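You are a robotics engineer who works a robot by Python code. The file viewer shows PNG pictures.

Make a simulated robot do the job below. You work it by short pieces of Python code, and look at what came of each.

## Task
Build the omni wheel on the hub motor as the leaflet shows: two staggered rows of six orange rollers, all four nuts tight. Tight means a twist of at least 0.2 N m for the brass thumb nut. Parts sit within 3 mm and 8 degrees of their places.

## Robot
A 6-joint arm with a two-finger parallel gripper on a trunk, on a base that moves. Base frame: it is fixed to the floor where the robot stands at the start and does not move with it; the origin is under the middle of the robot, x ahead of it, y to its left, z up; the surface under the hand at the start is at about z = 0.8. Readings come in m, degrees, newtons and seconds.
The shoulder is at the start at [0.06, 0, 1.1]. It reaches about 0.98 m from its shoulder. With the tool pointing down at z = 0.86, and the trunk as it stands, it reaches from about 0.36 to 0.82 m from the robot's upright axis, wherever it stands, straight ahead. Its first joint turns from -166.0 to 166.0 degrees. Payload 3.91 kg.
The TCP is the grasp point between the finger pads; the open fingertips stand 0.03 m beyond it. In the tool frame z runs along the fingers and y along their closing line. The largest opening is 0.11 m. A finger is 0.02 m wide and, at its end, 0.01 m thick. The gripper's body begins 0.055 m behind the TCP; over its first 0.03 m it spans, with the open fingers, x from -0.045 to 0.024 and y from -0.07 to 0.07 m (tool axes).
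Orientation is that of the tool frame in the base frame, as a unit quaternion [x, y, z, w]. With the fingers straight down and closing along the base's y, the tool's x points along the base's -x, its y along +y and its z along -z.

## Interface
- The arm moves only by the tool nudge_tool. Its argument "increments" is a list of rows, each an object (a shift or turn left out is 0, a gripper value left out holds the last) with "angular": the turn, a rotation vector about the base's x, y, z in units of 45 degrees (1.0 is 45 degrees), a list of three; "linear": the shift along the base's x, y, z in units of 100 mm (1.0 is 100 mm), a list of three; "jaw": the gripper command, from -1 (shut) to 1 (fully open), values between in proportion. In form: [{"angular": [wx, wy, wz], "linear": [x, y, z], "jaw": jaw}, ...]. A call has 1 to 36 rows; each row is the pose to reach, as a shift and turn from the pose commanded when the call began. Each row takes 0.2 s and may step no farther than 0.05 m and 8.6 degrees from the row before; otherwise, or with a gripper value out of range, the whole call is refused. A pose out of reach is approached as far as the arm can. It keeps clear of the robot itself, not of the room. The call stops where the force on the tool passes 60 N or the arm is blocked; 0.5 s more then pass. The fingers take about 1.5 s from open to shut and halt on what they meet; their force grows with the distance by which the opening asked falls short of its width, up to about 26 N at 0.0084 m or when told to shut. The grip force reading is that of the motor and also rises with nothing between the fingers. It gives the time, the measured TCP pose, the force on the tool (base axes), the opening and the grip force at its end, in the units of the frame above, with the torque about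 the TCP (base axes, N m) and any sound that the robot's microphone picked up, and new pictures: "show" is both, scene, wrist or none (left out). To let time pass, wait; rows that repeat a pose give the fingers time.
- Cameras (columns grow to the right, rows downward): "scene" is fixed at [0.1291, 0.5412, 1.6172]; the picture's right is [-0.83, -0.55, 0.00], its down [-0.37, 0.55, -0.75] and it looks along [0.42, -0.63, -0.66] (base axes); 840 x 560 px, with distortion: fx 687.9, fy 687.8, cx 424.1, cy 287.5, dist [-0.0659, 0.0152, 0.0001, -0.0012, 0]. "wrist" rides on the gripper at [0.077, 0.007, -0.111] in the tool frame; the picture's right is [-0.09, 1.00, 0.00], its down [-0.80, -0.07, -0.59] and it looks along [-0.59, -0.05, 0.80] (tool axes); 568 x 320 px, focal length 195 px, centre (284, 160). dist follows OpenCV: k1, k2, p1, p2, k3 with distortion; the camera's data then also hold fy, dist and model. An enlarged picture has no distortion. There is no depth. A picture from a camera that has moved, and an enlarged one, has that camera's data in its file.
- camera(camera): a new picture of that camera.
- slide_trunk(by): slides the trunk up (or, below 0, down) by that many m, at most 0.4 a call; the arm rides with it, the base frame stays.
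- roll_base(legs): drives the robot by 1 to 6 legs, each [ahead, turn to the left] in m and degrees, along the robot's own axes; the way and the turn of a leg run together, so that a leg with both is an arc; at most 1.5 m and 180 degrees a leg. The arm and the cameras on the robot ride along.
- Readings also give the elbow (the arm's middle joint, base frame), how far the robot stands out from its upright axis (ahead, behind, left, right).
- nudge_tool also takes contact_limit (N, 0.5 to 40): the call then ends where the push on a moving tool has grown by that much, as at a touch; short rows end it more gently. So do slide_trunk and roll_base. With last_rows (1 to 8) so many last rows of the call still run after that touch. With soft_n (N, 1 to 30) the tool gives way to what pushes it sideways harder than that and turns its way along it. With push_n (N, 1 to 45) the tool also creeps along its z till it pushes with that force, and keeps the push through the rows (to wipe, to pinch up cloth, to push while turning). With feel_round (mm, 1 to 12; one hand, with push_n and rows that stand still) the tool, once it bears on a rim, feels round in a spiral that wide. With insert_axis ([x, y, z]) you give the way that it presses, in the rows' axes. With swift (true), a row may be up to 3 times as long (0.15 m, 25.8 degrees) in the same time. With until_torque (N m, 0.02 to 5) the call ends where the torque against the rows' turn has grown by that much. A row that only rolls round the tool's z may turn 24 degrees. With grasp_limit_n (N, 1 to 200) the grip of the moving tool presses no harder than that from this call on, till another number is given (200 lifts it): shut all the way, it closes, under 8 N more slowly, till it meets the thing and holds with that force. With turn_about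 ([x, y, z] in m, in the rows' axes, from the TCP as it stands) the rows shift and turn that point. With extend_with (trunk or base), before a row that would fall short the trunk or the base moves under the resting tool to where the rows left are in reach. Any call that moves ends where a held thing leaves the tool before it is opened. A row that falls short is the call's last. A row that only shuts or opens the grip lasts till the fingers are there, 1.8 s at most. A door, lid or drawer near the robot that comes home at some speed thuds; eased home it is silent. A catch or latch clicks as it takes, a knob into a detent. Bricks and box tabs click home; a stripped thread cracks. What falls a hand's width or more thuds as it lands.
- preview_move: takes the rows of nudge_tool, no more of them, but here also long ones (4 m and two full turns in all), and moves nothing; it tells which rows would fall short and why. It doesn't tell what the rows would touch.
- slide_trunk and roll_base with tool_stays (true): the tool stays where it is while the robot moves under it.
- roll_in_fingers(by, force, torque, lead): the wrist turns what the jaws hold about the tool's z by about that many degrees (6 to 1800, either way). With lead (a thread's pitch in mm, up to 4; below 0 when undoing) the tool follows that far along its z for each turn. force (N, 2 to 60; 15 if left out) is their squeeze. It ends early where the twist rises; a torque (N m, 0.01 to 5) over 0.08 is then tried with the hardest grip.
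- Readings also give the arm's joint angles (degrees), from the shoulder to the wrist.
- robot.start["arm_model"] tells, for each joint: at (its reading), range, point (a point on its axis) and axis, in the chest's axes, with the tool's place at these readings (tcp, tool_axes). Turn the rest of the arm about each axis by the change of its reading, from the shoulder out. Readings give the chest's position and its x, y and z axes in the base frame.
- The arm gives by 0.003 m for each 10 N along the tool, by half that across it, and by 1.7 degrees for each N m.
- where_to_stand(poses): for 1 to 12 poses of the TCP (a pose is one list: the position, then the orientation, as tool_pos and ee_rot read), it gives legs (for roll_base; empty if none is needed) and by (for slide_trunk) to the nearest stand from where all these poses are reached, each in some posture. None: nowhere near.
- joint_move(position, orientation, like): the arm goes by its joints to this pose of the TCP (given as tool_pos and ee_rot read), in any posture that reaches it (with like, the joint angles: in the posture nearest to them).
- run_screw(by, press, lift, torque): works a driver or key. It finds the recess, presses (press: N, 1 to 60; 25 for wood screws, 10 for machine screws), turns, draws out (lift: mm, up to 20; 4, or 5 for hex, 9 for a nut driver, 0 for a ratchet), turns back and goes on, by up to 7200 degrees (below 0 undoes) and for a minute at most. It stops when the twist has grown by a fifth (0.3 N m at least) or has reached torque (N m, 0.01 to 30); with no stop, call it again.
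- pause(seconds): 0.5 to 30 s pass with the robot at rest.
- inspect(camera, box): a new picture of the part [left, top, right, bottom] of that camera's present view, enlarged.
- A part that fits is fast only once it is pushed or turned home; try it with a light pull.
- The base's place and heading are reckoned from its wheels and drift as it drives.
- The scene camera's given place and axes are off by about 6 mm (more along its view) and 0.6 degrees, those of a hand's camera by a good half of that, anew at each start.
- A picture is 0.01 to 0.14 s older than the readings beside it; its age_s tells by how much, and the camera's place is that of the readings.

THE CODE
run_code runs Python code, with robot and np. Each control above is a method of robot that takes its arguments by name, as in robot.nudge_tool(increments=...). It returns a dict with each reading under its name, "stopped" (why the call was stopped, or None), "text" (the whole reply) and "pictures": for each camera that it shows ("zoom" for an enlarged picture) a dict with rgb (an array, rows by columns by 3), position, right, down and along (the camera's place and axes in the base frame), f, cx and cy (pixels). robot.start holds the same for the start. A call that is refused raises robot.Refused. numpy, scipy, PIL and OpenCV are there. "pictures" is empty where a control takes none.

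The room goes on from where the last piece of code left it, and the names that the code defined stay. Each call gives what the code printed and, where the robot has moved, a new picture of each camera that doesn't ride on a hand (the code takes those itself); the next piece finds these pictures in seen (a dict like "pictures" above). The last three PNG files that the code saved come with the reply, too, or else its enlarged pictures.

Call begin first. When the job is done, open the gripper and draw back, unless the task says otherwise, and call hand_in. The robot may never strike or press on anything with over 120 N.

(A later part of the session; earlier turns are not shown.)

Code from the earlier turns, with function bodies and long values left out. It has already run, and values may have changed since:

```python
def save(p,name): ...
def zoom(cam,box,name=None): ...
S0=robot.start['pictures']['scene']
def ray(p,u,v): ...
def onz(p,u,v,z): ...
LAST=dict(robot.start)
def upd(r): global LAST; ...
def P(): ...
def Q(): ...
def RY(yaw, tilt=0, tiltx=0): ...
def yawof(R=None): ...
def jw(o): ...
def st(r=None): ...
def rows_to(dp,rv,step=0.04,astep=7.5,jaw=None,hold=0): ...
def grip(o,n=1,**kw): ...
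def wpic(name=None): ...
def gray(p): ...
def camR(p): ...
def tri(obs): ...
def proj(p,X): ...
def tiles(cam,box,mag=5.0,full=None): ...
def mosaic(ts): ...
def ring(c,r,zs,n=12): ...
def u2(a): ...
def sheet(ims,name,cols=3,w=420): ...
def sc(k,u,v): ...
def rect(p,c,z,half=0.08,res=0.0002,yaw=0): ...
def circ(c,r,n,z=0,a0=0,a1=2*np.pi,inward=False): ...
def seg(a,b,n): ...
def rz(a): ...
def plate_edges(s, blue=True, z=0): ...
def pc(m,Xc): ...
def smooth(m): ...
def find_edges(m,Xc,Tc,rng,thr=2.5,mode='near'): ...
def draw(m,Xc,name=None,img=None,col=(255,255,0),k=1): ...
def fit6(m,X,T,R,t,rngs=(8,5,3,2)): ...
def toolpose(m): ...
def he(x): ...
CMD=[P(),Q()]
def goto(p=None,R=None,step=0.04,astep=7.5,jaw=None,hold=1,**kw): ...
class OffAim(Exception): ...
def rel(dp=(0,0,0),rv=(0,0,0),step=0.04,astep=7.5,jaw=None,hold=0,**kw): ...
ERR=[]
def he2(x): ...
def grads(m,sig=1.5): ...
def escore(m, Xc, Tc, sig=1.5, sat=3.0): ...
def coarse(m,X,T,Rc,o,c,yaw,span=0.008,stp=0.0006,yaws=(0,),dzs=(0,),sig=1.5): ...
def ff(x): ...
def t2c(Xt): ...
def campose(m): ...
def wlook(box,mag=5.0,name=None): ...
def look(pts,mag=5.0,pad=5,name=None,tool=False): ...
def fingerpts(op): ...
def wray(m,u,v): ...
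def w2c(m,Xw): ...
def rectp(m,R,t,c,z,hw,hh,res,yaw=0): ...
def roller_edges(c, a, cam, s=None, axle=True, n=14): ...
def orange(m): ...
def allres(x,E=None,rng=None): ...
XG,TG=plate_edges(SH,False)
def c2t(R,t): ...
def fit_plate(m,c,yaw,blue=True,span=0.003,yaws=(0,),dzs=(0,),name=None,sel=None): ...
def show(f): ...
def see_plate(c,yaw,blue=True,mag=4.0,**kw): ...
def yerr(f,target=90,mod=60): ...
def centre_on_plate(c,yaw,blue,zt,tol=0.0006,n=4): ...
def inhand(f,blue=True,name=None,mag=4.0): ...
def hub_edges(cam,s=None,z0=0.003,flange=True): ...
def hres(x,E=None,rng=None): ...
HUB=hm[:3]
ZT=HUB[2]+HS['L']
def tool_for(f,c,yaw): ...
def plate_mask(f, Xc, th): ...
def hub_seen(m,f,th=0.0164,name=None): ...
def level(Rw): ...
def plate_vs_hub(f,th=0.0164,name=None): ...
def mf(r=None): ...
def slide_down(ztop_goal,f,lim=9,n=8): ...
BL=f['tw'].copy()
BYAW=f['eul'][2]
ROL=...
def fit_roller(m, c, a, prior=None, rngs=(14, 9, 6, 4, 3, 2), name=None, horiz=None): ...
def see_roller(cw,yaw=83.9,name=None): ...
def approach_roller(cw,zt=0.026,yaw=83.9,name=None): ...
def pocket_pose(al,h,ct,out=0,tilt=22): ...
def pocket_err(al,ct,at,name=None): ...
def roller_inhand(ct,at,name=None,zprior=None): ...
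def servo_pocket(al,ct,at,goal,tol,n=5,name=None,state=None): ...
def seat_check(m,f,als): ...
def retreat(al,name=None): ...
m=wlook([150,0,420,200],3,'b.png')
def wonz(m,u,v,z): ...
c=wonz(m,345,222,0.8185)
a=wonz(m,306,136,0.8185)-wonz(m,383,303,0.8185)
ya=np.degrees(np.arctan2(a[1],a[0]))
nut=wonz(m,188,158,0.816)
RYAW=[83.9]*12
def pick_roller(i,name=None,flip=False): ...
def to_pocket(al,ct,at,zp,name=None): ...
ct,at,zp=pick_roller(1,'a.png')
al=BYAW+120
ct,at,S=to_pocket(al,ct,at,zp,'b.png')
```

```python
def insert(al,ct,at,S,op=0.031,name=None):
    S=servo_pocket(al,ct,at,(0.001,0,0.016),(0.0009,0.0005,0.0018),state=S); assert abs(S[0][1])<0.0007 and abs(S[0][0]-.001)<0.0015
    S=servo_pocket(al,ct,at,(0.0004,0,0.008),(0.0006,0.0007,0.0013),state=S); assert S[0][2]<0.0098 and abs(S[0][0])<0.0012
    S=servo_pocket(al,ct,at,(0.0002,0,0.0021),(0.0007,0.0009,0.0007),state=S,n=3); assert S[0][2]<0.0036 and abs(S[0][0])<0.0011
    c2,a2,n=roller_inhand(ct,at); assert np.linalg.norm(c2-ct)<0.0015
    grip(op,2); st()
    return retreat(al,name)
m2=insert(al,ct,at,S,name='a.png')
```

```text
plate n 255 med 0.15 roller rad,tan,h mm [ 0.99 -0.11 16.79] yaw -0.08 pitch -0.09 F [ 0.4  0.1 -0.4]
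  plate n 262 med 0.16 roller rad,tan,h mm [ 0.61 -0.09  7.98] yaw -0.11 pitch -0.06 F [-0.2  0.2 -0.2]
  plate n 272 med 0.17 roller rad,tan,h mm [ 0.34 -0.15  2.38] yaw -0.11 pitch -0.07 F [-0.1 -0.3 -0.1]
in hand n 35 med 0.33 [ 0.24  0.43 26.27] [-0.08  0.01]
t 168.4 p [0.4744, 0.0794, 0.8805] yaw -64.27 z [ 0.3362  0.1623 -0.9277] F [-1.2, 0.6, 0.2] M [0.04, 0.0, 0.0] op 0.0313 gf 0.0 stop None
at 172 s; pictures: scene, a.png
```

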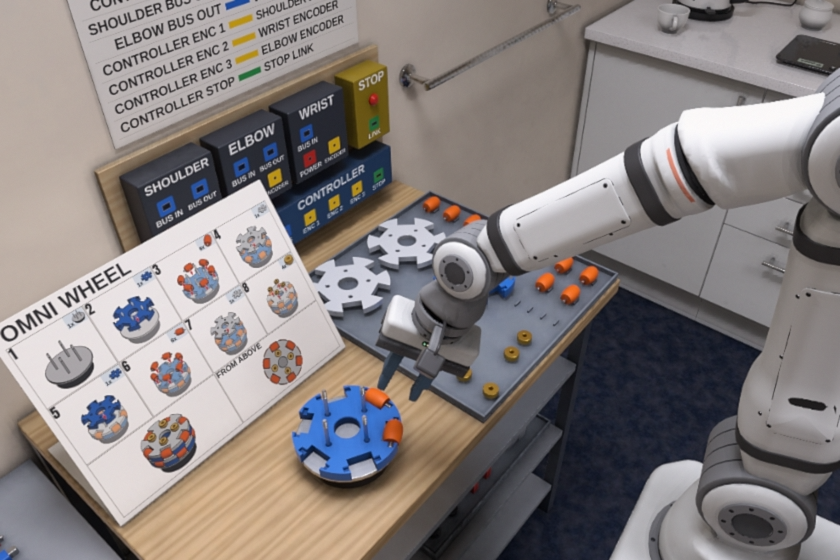

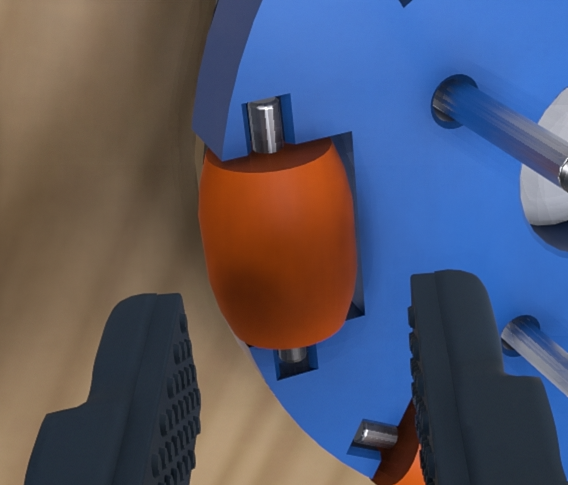

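```python
def trunk(by):
    r=upd(robot.slide_trunk(by=by,tool_stays=True)); print('trunk',r['chest position'],(P()-CMD[0]).round(4),r['stopped'])
    if np.linalg.norm(P()-CMD[0])>0.004: CMD[0]=P()
trunk(-0.06)
def preview(p,R):
    rows=rows_to(np.array(p)-CMD[0],(R*CMD[1].inv()).as_rotvec()); return robot.preview_move(increments=rows)
for a_ in(145.5,85.5,25.5,325.5,175.5):
    r=preview(*pocket_pose(a_,0.002,ct)); print(a_,r['text'])
print(r.keys())
ct,at,zp=pick_roller(2)
al=BYAW+60
ct,at,S=to_pocket(al,ct,at,zp,'a.png')
```

```text
trunk [0.0001, 0.0003, 0.9194] [-0.0026  0.0007 -0.0006] None
145.5 every row is in reach
85.5 every row is in reach
25.5 every row is in reach
325.5 every row is in reach
175.5 every row is in reach
dict_keys(['stopped', 'text', 'every row is in reach', 'pictures'])
roller n 58 med 0.44 world [ 0.4139 -0.3483  0.8192] yaw 83.7 tool mm [-2.28  0.89 52.84] [ 1.     0.008 -0.002]
roller n 58 med 0.44 world [ 0.4139 -0.3488  0.8185] yaw 83.8 tool mm [ 1.08  0.77 37.65] [ 1.    -0.002 -0.002]
roller n 50 med 0.35 world [ 0.4135 -0.3491  0.8179] yaw 84.0 tool mm [-0.62  1.97 26.32] [ 1.    -0.003 -0.002]
roller n 48 med 0.28 world [ 0.414  -0.3488  0.8182] yaw 83.9 tool mm [-0.44  0.42 26.15] [ 1.    -0.004 -0.001]
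t 181.2 p [0.4138, -0.3487, 0.844] yaw -96.16 z [-2.0e-04 -2.8e-03 -1.0e+00] F [-0.9, -0.1, 0.5] M [0.02, 0.0, 0.01] op 0.0244 gf 9.8 stop None
in hand n 42 med 0.46 [-0.61  0.41 26.15] [0.   0.03]
[-30.4, 7.2, 0.0, 121.1, -28.0, 45.6, -6.5]
t 190.1 p [0.4761, 0.1568, 0.9017] yaw 55.48 z [ 0.3057 -0.2099 -0.9287] F [0.4, 0.1, 0.5] M [-0.02, 0.05, -0.01] op 0.0244 gf 10.2 stop None
in hand n 46 med 0.32 [-0.75  0.35 26.53] [-0.35 -0.01]
  plate n 238 med 0.17 roller rad,tan,h mm [ 6.5  -0.44 20.51] yaw 0.38 pitch 0.13 F [ 0.2  0.1 -0.6]
at 190 s; pictures: scene, a.png
```

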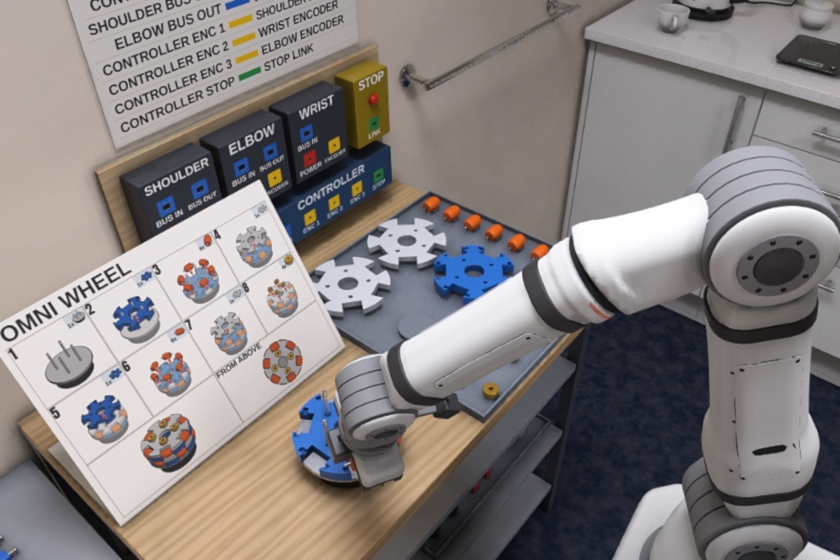

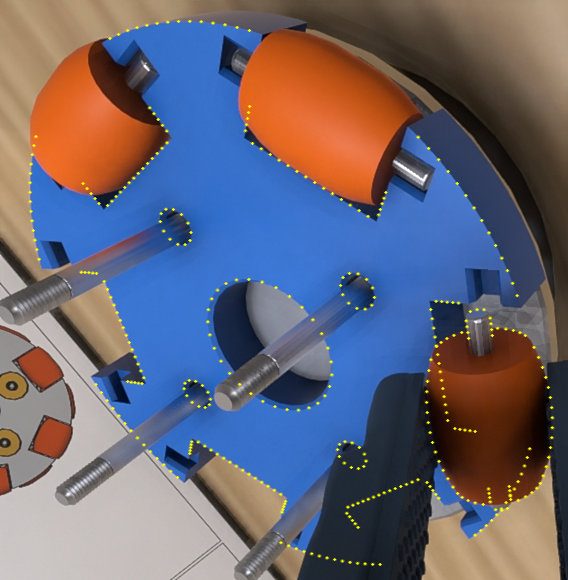

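```python
m3=insert(al,ct,at,S,name='a.png')
ct,at,zp=pick_roller(3)
al=BYAW
ct,at,S=to_pocket(al,ct,at,zp,'b.png')
```

```text
plate n 230 med 0.18 roller rad,tan,h mm [ 1.81 -1.32 15.9 ] yaw 0.40 pitch 0.14 F [-0.1 -0.2 -0.2]
  plate n 230 med 0.19 roller rad,tan,h mm [ 1.22 -0.03 15.74] yaw 0.39 pitch 0.13 F [ 0.1 -0.2  0. ]
  plate n 230 med 0.19 roller rad,tan,h mm [1.04 0.69 8.65] yaw 0.41 pitch 0.15 F [-0.2 -0.1 -0.3]
  plate n 232 med 0.19 roller rad,tan,h mm [-0.36  0.02  8.08] yaw 0.39 pitch 0.14 F [-0.1  0.2 -0.2]
  plate n 232 med 0.18 roller rad,tan,h mm [-0.36 -0.02  8.06] yaw 0.39 pitch 0.15 F [ 0.2 -0.4 -0.4]
  plate n 231 med 0.18 roller rad,tan,h mm [0.9  0.49 7.8 ] yaw 0.42 pitch 0.13 F [ 0.2 -0.  -0.2]
  plate n 238 med 0.19 roller rad,tan,h mm [-0.64 -0.42  2.68] yaw 0.40 pitch 0.11 F [ 0.   0.2 -0.1]
  plate n 244 med 0.17 roller rad,tan,h mm [0.65 0.11 2.42] yaw 0.40 pitch 0.15 F [0.1 0.2 0. ]
in hand n 39 med 0.44 [-0.72  0.36 26.4 ] [-0.13  0.01]
t 198.9 p [0.4808, 0.1518, 0.8823] yaw 55.75 z [ 0.3062 -0.2092 -0.9287] F [-0.1, 0.2, 0.0] M [0.02, -0.01, 0.01] op 0.0311 gf 0.1 stop None
roller n 56 med 0.32 world [ 0.4656 -0.3551  0.8191] yaw 83.7 tool mm [-3.36  2.69 52.69] [ 1.     0.006 -0.003]
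roller n 53 med 0.33 world [ 0.4663 -0.3545  0.8178] yaw 84.0 tool mm [ 1.53  0.07 37.78] [ 1.    -0.009 -0.003]
roller n 51 med 0.38 world [ 0.4653 -0.3544  0.8186] yaw 84.2 tool mm [ 0.28  0.25 25.99] [ 1.    -0.009 -0.002]
t 211.4 p [0.4651, -0.3553, 0.8447] yaw -96.32 z [-2.0e-04 -2.8e-03 -1.0e+00] F [0.3, 0.4, 0.8] M [-0.02, 0.01, -0.02] op 0.024 gf 9.8 stop None
in hand n 40 med 0.59 [ 0.3   0.33 26.  ] [-0.46  0.03]
[-29.0, 27.9, 0.0, 90.4, -18.8, 74.9, 40.5]
t 219.2 p [0.5473, 0.1902, 0.9005] yaw -4.57 z [-0.0285 -0.3704 -0.9284] F [0.3, 0.5, -0.2] M [0.02, 0.01, -0.01] op 0.024 gf 10.5 stop None
in hand n 42 med 0.21 [ 0.16  0.36 26.24] [-0.4 -0. ]
  plate n 248 med 0.18 roller rad,tan,h mm [ 5.92  1.83 20.94] yaw 0.32 pitch 0.19 F [ 0.1 -0.1 -0. ]
at 219 s; pictures: scene, a.png, b.png
```

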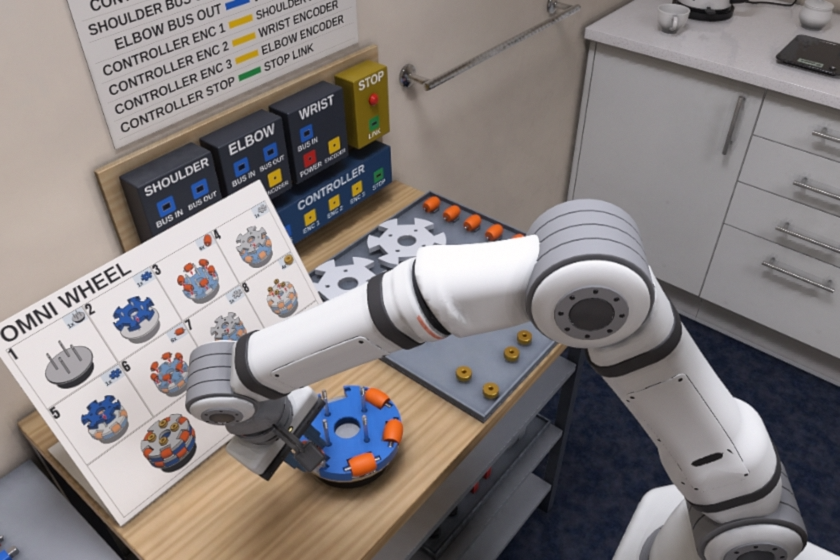

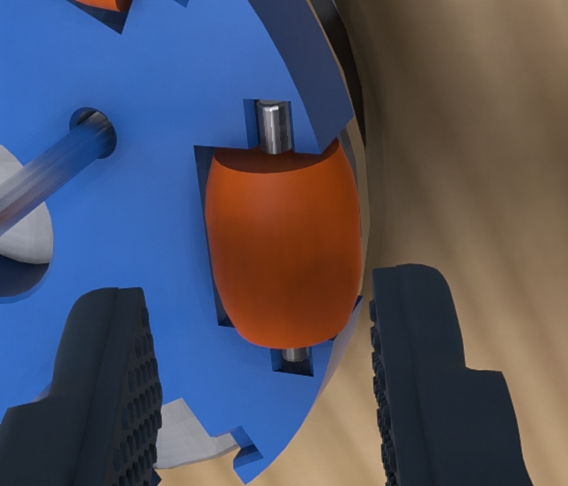

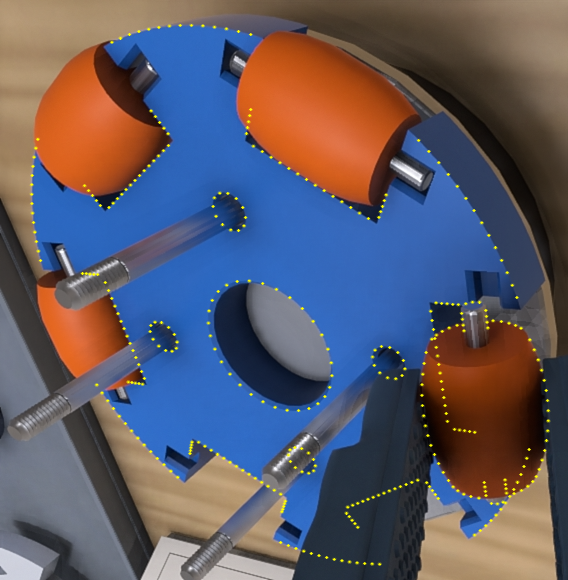

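```python
m4=insert(al,ct,at,S,op=0.0295,name='a.png')
ct,at,zp=pick_roller(4)
al=BYAW+240
ct,at,S=to_pocket(al,ct,at,zp,'b.png')
```

```text
plate n 241 med 0.19 roller rad,tan,h mm [ 1.83 -0.56 15.6 ] yaw 0.34 pitch 0.18 F [ 0.4 -0.2 -0.1]
  plate n 241 med 0.19 roller rad,tan,h mm [ 1.1   0.35 16.08] yaw 0.33 pitch 0.19 F [-0.2  0.1 -0. ]
  plate n 243 med 0.19 roller rad,tan,h mm [ 0.12 -0.34  8.28] yaw 0.33 pitch 0.17 F [-0.2  0.   0.3]
  plate n 256 med 0.20 roller rad,tan,h mm [0.56 0.3  2.09] yaw 0.31 pitch 0.22 F [ 0.1 -0.7 -0.4]
in hand n 42 med 0.58 [ 0.15  0.37 26.19] [-0.06 -0.  ]
t 225.4 p [0.5481, 0.1853, 0.8815] yaw -4.57 z [-0.0285 -0.3704 -0.9284] F [-0.3, 0.4, -0.2] M [-0.02, -0.02, -0.01] op 0.0294 gf 0.0 stop None
roller n 56 med 0.32 world [ 0.4078 -0.4152  0.819 ] yaw 84.2 tool mm [-0.64  3.23 52.28] [ 1.     0.001 -0.005]
roller n 53 med 0.32 world [ 0.4066 -0.414   0.8179] yaw 84.0 tool mm [ 0.08 -0.69 37.85] [ 1.     0.005 -0.004]
roller n 53 med 0.41 world [ 0.407  -0.4142  0.8184] yaw 83.8 tool mm [-0.28  0.55 25.89] [ 1.     0.007 -0.003]
t 237.2 p [0.4069, -0.4143, 0.8445] yaw -96.24 z [ 0.0027 -0.003  -1.    ] F [-0.7, -0.3, 0.9] M [0.01, -0.01, -0.01] op 0.0242 gf 10.4 stop None
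in hand n 45 med 0.54 [-0.31  0.44 25.83] [0.14 0.04]
[-1.8, 35.3, 0.0, 78.2, 13.1, 85.1, -57.1]
t 246.6 p [0.6035, 0.068, 0.8988] yaw 55.70 z [-0.3164  0.2167 -0.9236] F [0.2, 0.2, -1.1] M [-0.01, 0.01, 0.02] op 0.0242 gf 10.5 stop None
in hand n 41 med 0.20 [-0.46  0.39 26.21] [ 0.04 -0.  ]
  plate n 250 med 0.14 roller rad,tan,h mm [ 1.7   0.14 20.01] yaw 0.14 pitch -0.01 F [-0.2  0.3 -0.2]
at 247 s; pictures: scene, a.png, b.png
```

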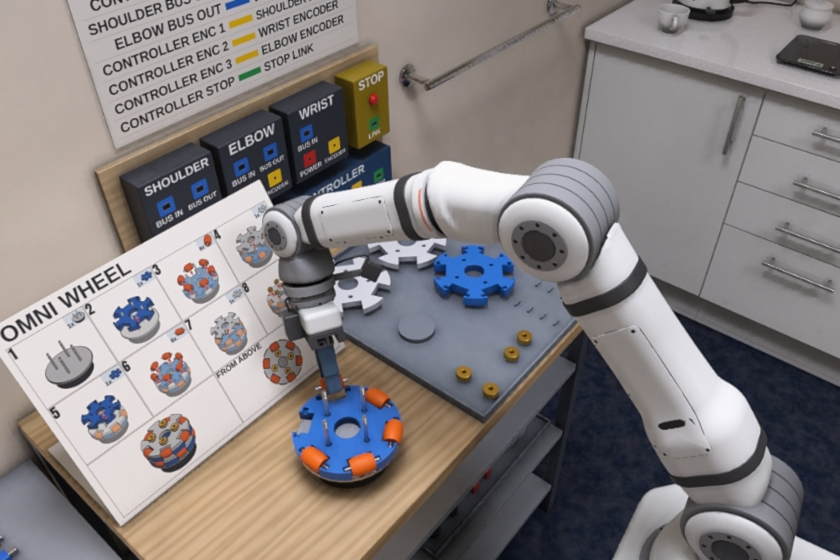

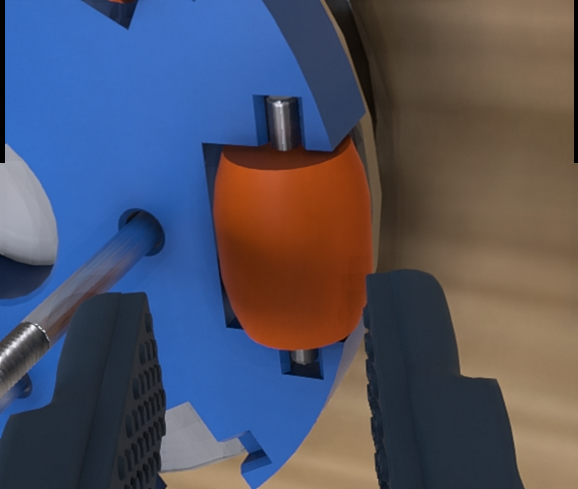

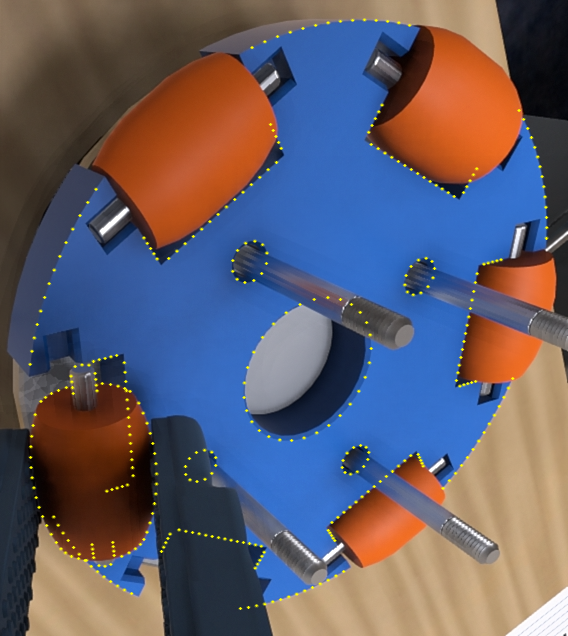

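```python
m5=insert(al,ct,at,S,name='a.png')
ct,at,zp=pick_roller(5)
al=BYAW+300
ct,at,S=to_pocket(al,ct,at,zp,'b.png')
```

```text
plate n 252 med 0.15 roller rad,tan,h mm [ 2.11  0.3  15.89] yaw 0.14 pitch -0.01 F [ 0.2 -0.5 -0.6]
  plate n 255 med 0.15 roller rad,tan,h mm [ 0.76 -0.22 16.9 ] yaw 0.13 pitch -0.00 F [0.  0.2 0.2]
  plate n 260 med 0.15 roller rad,tan,h mm [0.34 1.07 6.74] yaw 0.14 pitch -0.02 F [ 0.1  0.2 -0.6]
  plate n 259 med 0.14 roller rad,tan,h mm [0.18 0.36 7.96] yaw 0.13 pitch -0.02 F [ 0.1  0.2 -0.3]
  plate n 269 med 0.15 roller rad,tan,h mm [0.26 0.02 2.25] yaw 0.12 pitch 0.01 F [-0.1  0.1 -0.6]
in hand n 33 med 0.34 [-0.53  0.48 26.2 ] [ 0.1  -0.01]
t 253.0 p [0.6033, 0.0686, 0.882] yaw 55.69 z [-0.3156  0.215  -0.9242] F [-0.2, 0.2, -0.6] M [0.01, -0.03, 0.02] op 0.0313 gf 0.1 stop None
roller n 58 med 0.45 world [ 0.4591 -0.4198  0.8195] yaw 84.1 tool mm [-1.82  1.21 52.18] [ 1.    -0.001 -0.004]
roller n 57 med 0.38 world [ 0.4594 -0.4195  0.8186] yaw 84.0 tool mm [-0.07  1.26 38.76] [ 1.    -0.001 -0.002]
roller n 52 med 0.40 world [ 0.4583 -0.42    0.8188] yaw 83.9 tool mm [ 0.71  0.19 25.2 ] [ 1.     0.002 -0.003]
roller n 54 med 0.40 world [ 0.4583 -0.4201  0.8187] yaw 84.0 tool mm [ 0.63  0.14 25.53] [ 1.     0.001 -0.003]
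t 266.5 p [0.4588, -0.4212, 0.8451] yaw -96.00 z [ 0.0055 -0.0031 -1.    ] F [0.1, -0.4, 0.2] M [0.04, -0.02, 0.0] op 0.0242 gf 10.6 stop None
in hand n 45 med 0.43 [ 0.63  0.43 25.46] [0.12 0.03]
[-16.1, 40.6, 0.0, 68.9, -3.4, 91.9, 81.2]
t 274.5 p [0.6104, 0.1466, 0.8998] yaw -64.50 z [-0.3362 -0.1572 -0.9286] F [-0.6, 0.0, 0.6] M [0.01, 0.03, 0.0] op 0.0242 gf 10.0 stop None
in hand n 43 med 0.23 [ 0.58  0.39 25.6 ] [-0.3   0.01]
  plate n 237 med 0.18 roller rad,tan,h mm [ 3.76  2.98 19.97] yaw 0.14 pitch 0.28 F [-0.4 -0.1 -0.2]
at 275 s; pictures: scene, a.png, b.png
```

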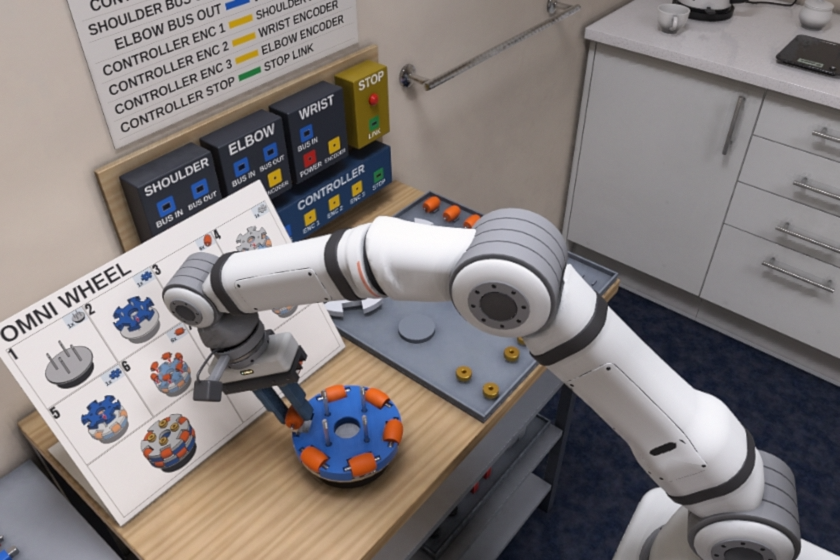

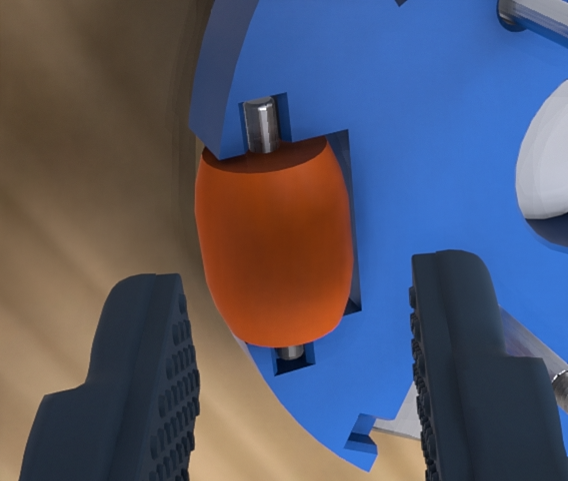

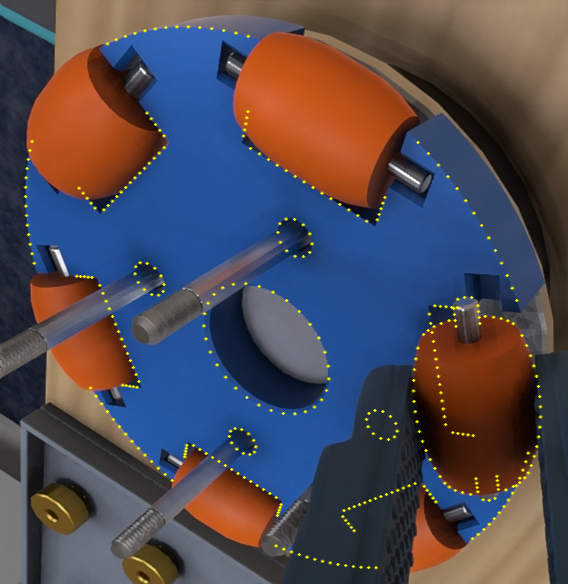

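```python
m6=insert(al,ct,at,S)
goto([0.56,0.112,0.975],RY(-4.5),jaw=1,hold=2)
m,f=see_plate(BL,BYAW,mag=5); show(f); save(m,'a.png'); seat_check(m,f,[BYAW+60*k for k in range(6)])
zoom('scene',[280,375,420,490],'b.png')
goto([0.58,-0.1,0.98],RY(-20)); goto([0.68,-0.21,0.97],RY(-20),hold=2); st()
mg=wlook([120,20,460,210],3,'c.png')
```

```text
plate n 237 med 0.16 roller rad,tan,h mm [ 0.77 -0.09 16.21] yaw 0.15 pitch 0.27 F [ 0.  -0.2  0.1]
  plate n 236 med 0.15 roller rad,tan,h mm [ 0.62 -0.32  7.72] yaw 0.16 pitch 0.25 F [ 0.1 -0.2  0.1]
  plate n 249 med 0.17 roller rad,tan,h mm [-0.08  0.58  1.8 ] yaw 0.16 pitch 0.25 F [ 0.1 -0.3 -0.2]
in hand n 41 med 0.38 [ 0.52  0.48 25.56] [ 0.37 -0.  ]
t 279.3 p [0.6096, 0.1431, 0.882] yaw -64.50 z [-0.3362 -0.1572 -0.9286] F [0.4, -0.9, -0.5] M [0.01, -0.02, 0.0] op 0.031 gf 0.1 stop None
n 300 med 0.18 world [0.5426 0.1123 0.8591] [-6.000e-02 -1.500e-01  8.546e+01] tool mm [ 15.44  -3.54 114.98] [2.600e-01 1.000e-02 9.011e+01]
  seat al 86 n 48 med 0.42 [ 1.3 -2.5 -7.1] [ 2.9 -3.9]
  seat al 146 n 60 med 0.32 [-0.5 -0.  -2.5] [-0.1 -0.1]
  seat al 206 n 60 med 0.63 [-0.4  0.5 -2.9] [0.2 1.5]
  seat al 266 n 47 med 0.48 [ 0.3  1.4 -1.9] [-1.5  1.7]
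  seat al 326 n 46 med 0.40 [ 4.5  0.8 -7.7] [ 2.  -4.1]
  seat al 26 n 44 med 0.41 [  5.6  -2.4 -10.9] [ 1.7 -0. ]
t 287.9 p [0.6766, -0.2075, 0.969] yaw -19.58 z [ 7.0e-04  3.9e-03 -1.0e+00] F [-0.1, 0.2, 0.6] M [-0.01, 0.0, 0.01] op 0.1097 gf 0.1 stop None
at 288 s; pictures: scene, a.png, b.png, c.png
```

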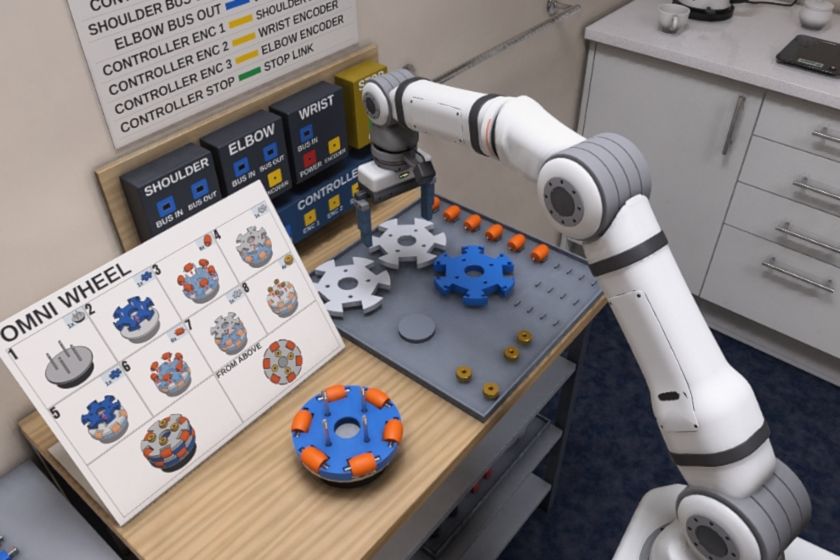

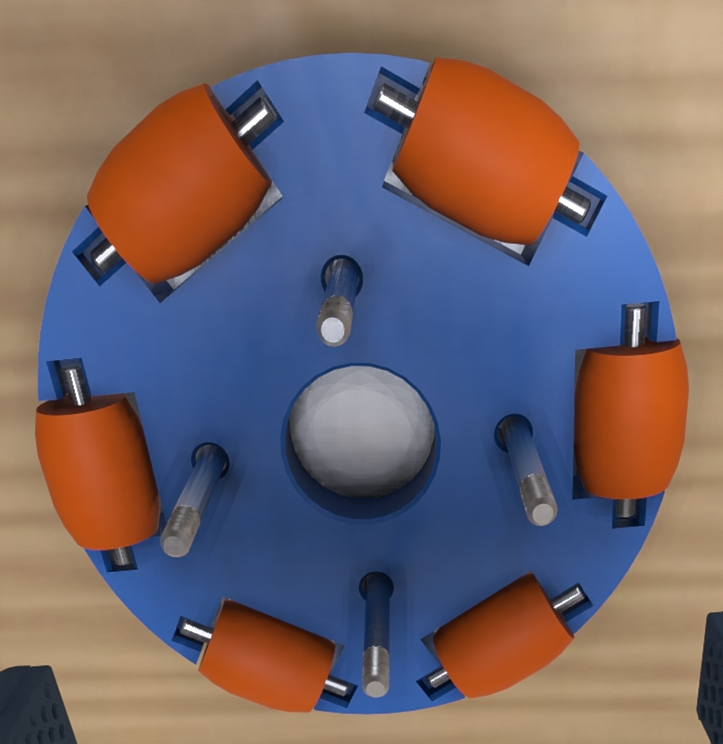

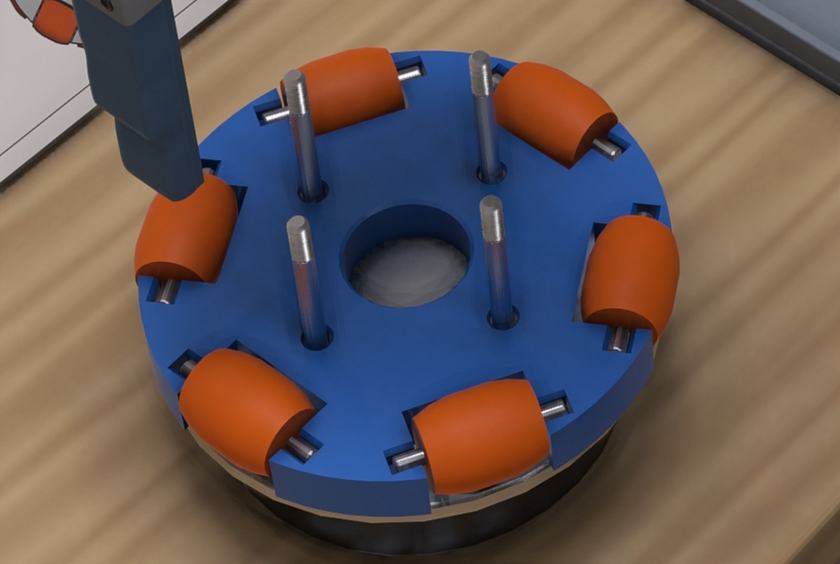

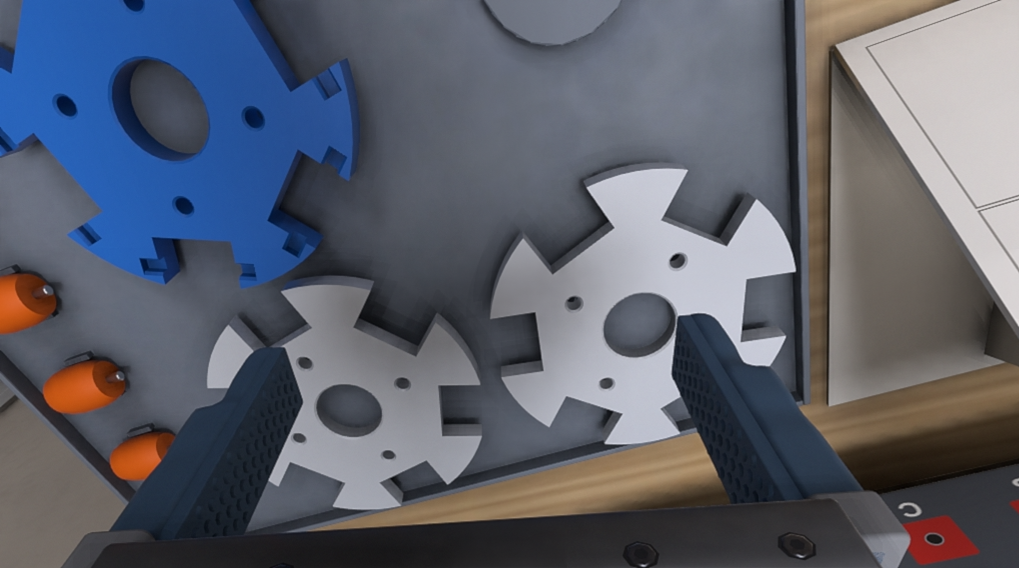

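```python
def init_fit(m,cuv,huv,z,blue):
    c=wonz(m,*cuv,z);h=wonz(m,*huv,z)-c;ya=np.degrees(np.arctan2(h[1],h[0]));print(c.round(4),round(np.linalg.norm(h),4),round(ya,1))
    fs=[fit_plate(m,c,ya+k,blue,span=0.003,yaws=(-2,-1,0,1,2),dzs=(-.002,0,.002)) for k in(0,90)]
    for f in fs: show(f)
    return max(fs,key=lambda f:f['score'])
fg2=init_fit(mg,(640,325),(678,260),0.826,False)
fg1=init_fit(mg,(349,410),(305,363),0.826,False)
fb2=init_fit(mg,(160,108),(253,117),0.832,True)
im=draw(mg,np.vstack([f['R'].apply(XG)+f['t'] for f in(fg1,fg2,fb2)]),'a.png',col=(255,0,0),k=1.5)
print('leaflet corner',wonz(mg,832,50,0.802),'foot',wonz(mg,829,404,0.801))
```

```text
[ 0.7522 -0.1553  0.826 ] 0.0357 134.7
n 319 med 0.14 world [ 0.7525 -0.1559  0.827 ] [-3.0000e-02 -1.0000e-01  1.3498e+02] tool mm [-54.14  72.46 141.96] [ 1.6000e-01 -1.0000e-02  1.5461e+02]
n 192 med 0.93 world [ 0.7537 -0.1553  0.8243] [-5.000e-02  5.500e-01 -1.335e+02] tool mm [-55.02  73.46 144.67] [ 4.0000e-02  3.6000e-01 -1.1387e+02]
[ 0.7354 -0.3147  0.826 ] 0.0351 -173.1
n 318 med 0.15 world [ 0.7362 -0.3153  0.8269] [ 4.0000e-02  2.0000e-02 -1.7408e+02] tool mm [-92.29 -83.17 141.57] [ 2.4000e-01 -6.0000e-02 -1.5445e+02]
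n 174 med 0.69 world [ 0.736  -0.3152  0.8275] [  0.31   0.41 -84.09] tool mm [-92.06 -83.15 140.97] [  0.22   0.21 -64.46]
[ 0.5794 -0.2987  0.832 ] 0.0354 60.2
n 97 med 0.26 world [ 0.5804 -0.3005  0.8313] [-8.000e-02 -4.000e-02  6.198e+01] tool mm [  59.43 -121.53  137.01] [-0.12  0.17 81.61]
n 204 med 0.09 world [ 0.5804 -0.3004  0.8315] [-7.0000e-02  3.0000e-02  1.5195e+02] tool mm [  59.46 -121.37  136.85] [1.4000e-01 7.0000e-02 1.7158e+02]
leaflet corner [ 0.67666951 -0.0463465   0.802     ] foot [ 0.86576523 -0.06573656  0.801     ]
at 288 s; pictures: a.png
```

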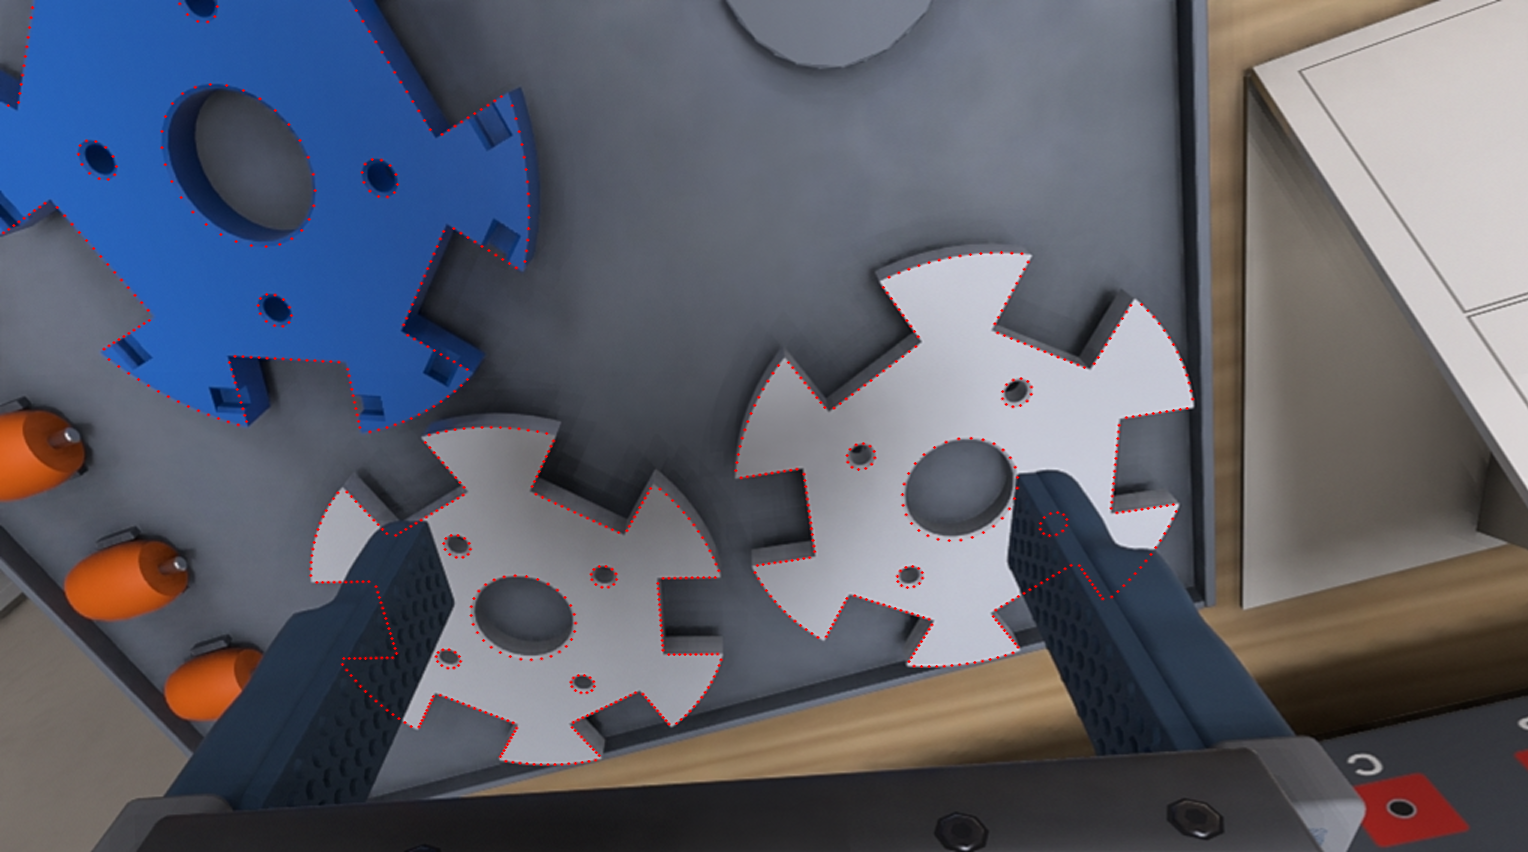

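```python
print('panel foot',onz(S0,300,242,0.8),onz(S0,392,182,0.8))
hs=np.arange(0.006,0.016,0.0002);sc_=[]
for h in hs:
    tot=[]
    for f in(fg1,fg2):
        R,t=f['R'],f['t'];cam=R.inv().apply(-t); N=np.cross(TG,[0,0,1]); vis=((cam-XG)*N).sum(1)/np.linalg.norm(cam-XG,axis=1)>0.25
        vis&=np.linalg.norm(XG[:,:2],axis=1)>0.045
        tot.append(escore(mg,R.apply(XG[vis]-[0,0,h])+t,R.apply(TG[vis]),0.8,15))
    sc_.append(np.mean(tot))
print('grey thick',hs[np.argmax(sc_)],np.round(sc_,2))
G2=fg2['tw'].copy();G2[2]=0.8268;G1=fg1['tw'].copy();G1[2]=0.8268;B2=fb2['tw'].copy()
goto([0.64,-0.2,0.96],RY(40)); goto([0.66,-0.2,0.95],RY(105)); 
print(preview([G2[0],G2[1],0.85],RY(105))['text'])
goto([G2[0]-0.02,G2[1]-0.02,0.90],hold=2); st(); print(LAST['joint angles'])
wpic('a.png'); zoom('scene',[240,100,480,320],'b.png')
```

```text
panel foot [ 0.91906198 -0.21133799  0.8       ] [ 0.89456458 -0.48514937  0.8       ]
grey thick 0.010999999999999992 [0.08 0.08 0.08 0.07 0.07 0.06 0.06 0.06 0.06 0.06 0.07 0.09 0.1  0.14
 0.18 0.23 0.3  0.37 0.46 0.56 0.64 0.7  0.74 0.77 0.78 0.78 0.77 0.75
 0.73 0.71 0.67 0.6  0.49 0.35 0.27 0.2  0.13 0.1  0.09 0.1  0.11 0.13
 0.14 0.16 0.16 0.18 0.19 0.2  0.22 0.24]
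every row is in reach
t 293.3 p [0.7303, -0.1747, 0.898] yaw 105.11 z [-0.0084 -0.0011 -1.    ] F [-0.2, 0.6, -0.2] M [0.01, -0.06, 0.02] op 0.1097 gf 0.1 stop None
[14.5, 48.9, 0.0, 55.1, -0.2, 76.5, -119.6]
at 293 s; pictures: scene, a.png, b.png
```

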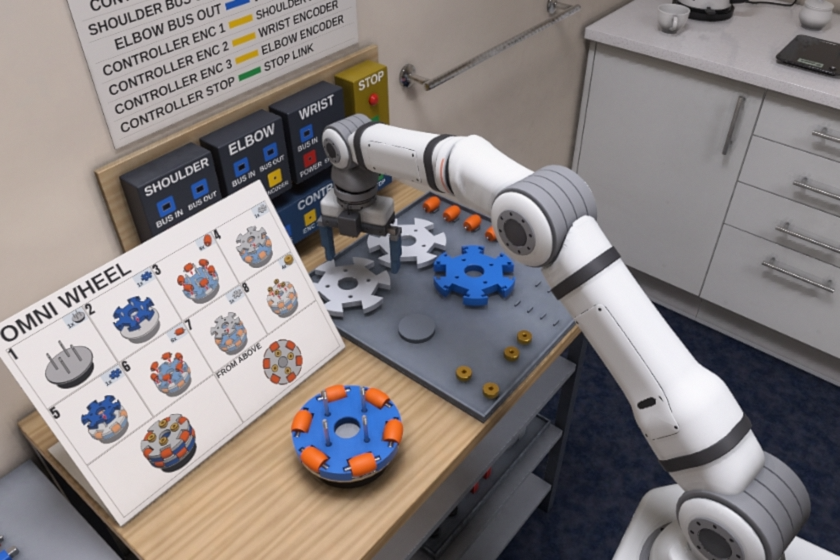

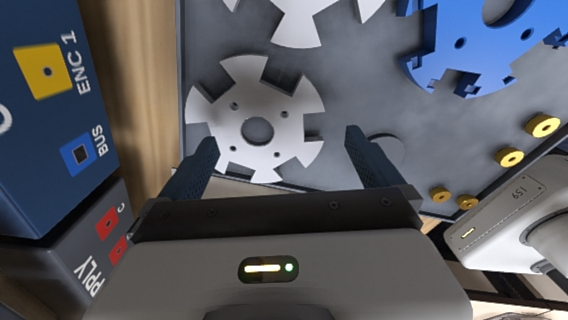

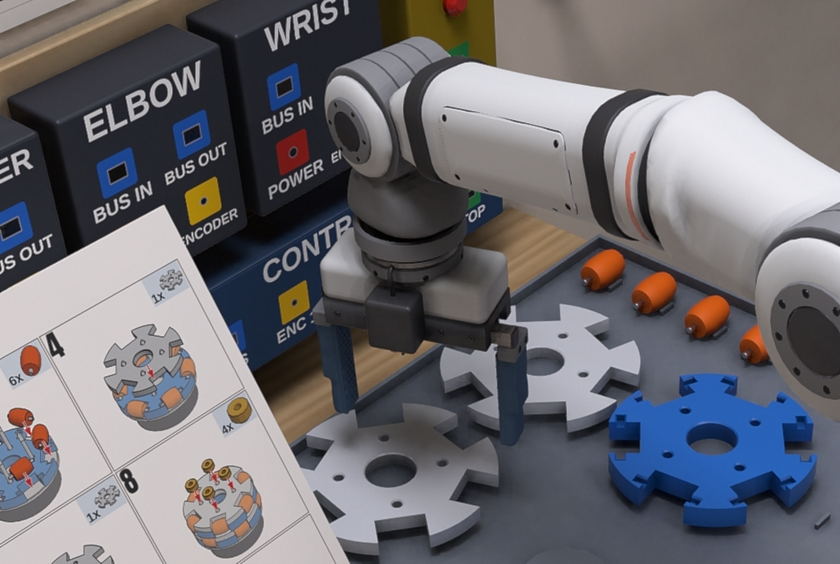

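```python
goto([G2[0],G2[1],0.875],step=0.012,hold=2,contact_limit=8); st()
m,f=centre_on_plate(G2,135,False,0.036)
r=rel((0,0,-0.0115),step=0.004,hold=2,contact_limit=6); st()
m,f=centre_on_plate(G2,135,False,0.0242,tol=0.0005); save(m,'a.png')
```

```text
t 295.4 p [0.7507, -0.1538, 0.8738] yaw 105.11 z [-0.0084 -0.0011 -1.    ] F [-0.1, -1.0, 0.2] M [0.0, 0.02, 0.04] op 0.1097 gf 0.0 stop None
n 350 med 0.13 world [ 0.7522 -0.1553  0.8277] [ -0.     0.   134.96] tool mm [ 2.49 -1.56 46.  ] [-0.37  0.28 29.83]
n 350 med 0.13 world [ 0.7519 -0.1558  0.827 ] [-1.0000e-02 -3.0000e-02  1.3487e+02] tool mm [-2.500e-01  3.000e-02  3.626e+01] [-0.36  0.28 29.84]
t 297.7 p [0.7526, -0.1563, 0.8516] yaw 105.11 z [-0.0084 -0.0011 -1.    ] F [0.3, -0.2, 0.0] M [-0.03, -0.04, -0.01] op 0.1097 gf 0.2 stop None
n 330 med 0.13 world [ 0.7525 -0.1557  0.8264] [ 0.0000e+00 -4.0000e-02  1.3492e+02] tool mm [-2.0e-02 -2.0e-01  2.5e+01] [-0.35  0.26 29.84]
n 331 med 0.13 world [ 0.7521 -0.1563  0.8266] [-3.0000e-02 -2.0000e-02  1.3491e+02] tool mm [-0.13  0.22 24.17] [-0.38  0.29 30.35]
at 299 s; pictures: scene, a.png
```

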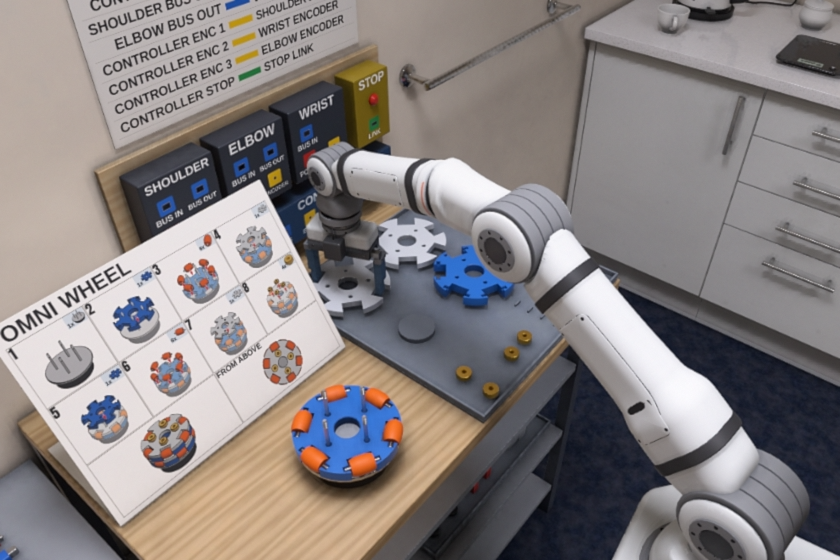

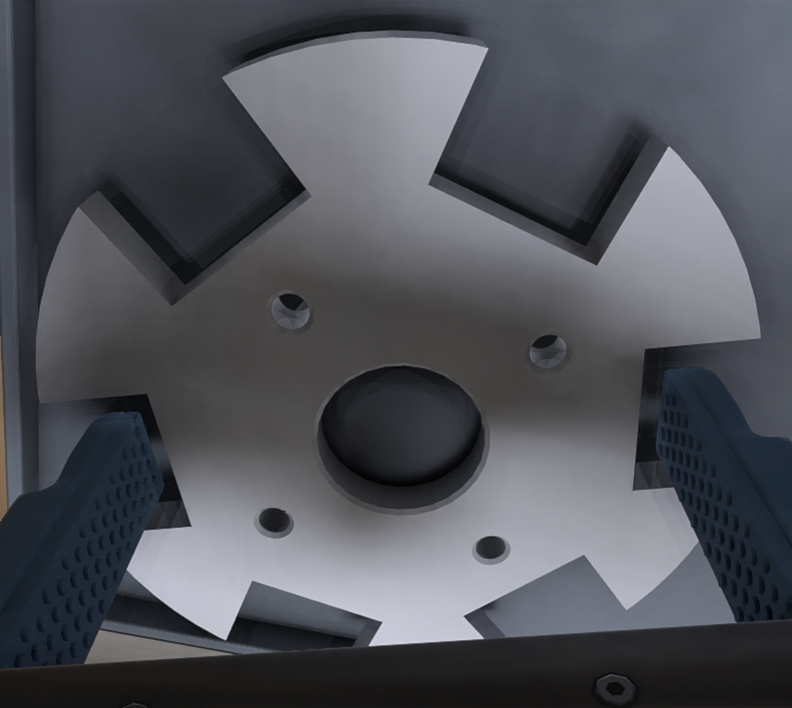

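```python
grip(0.085,2); st()
rel((0,0,0.012),step=0.004,hold=2); st()
m,fh=inhand(f,False); show(fh); assert abs(fh['tt'][2]-f['tt'][2])<0.001
rel((0,-0.005,0.035),step=0.012); goto([0.64,-0.18,0.95],step=0.03); goto([0.56,-0.13,0.985],step=0.03)
m,fh=inhand(fh,False); show(fh)
HUB[:2]=[0.5422,0.1121]
p,R=tool_for(fh,[HUB[0],HUB[1],ZT+0.011+0.03],BYAW); print(p,yawof(R))
goto([0.54,-0.05,0.985],R,step=0.03); goto([p[0],p[1],0.985],R,step=0.03); goto(p,R,hold=2); st()
m=wlook([170,25,400,205],4,'a.png')
zoom('scene',[270,330,430,490],'b.png')
```

```text
t 299.6 p [0.7529, -0.1568, 0.8515] yaw 104.54 z [-1.e-02  1.e-04 -1.e+00] F [0.0, 0.4, 1.0] M [-0.06, -0.02, -0.01] op 0.0997 gf 26.3 stop None
t 300.7 p [0.7531, -0.1571, 0.8642] yaw 104.54 z [-7.2e-03  5.0e-04 -1.0e+00] F [0.2, 0.4, -1.7] M [0.01, 0.01, 0.0] op 0.0997 gf 25.7 stop None
n 316 med 0.15 world [ 0.7526 -0.1564  0.8386] [-1.0000e-01  4.0000e-02  1.3491e+02] tool mm [-0.26  0.37 24.45] [-0.4   0.31 30.32]
n 320 med 0.15 world [ 0.5575 -0.129   0.9578] [-2.0000e-02 -1.2000e-01  1.3489e+02] tool mm [-0.26  0.36 24.45] [-0.4   0.29 30.32]
[0.54250925 0.11154285 0.97508973] 55.22999807726524
t 309.1 p [0.5409, 0.1126, 0.9733] yaw 55.28 z [-0.01    0.0105 -0.9999] F [0.2, 0.2, -1.8] M [0.02, -0.02, 0.03] op 0.0997 gf 25.8 stop None
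at 309 s; pictures: scene, a.png, b.png
```

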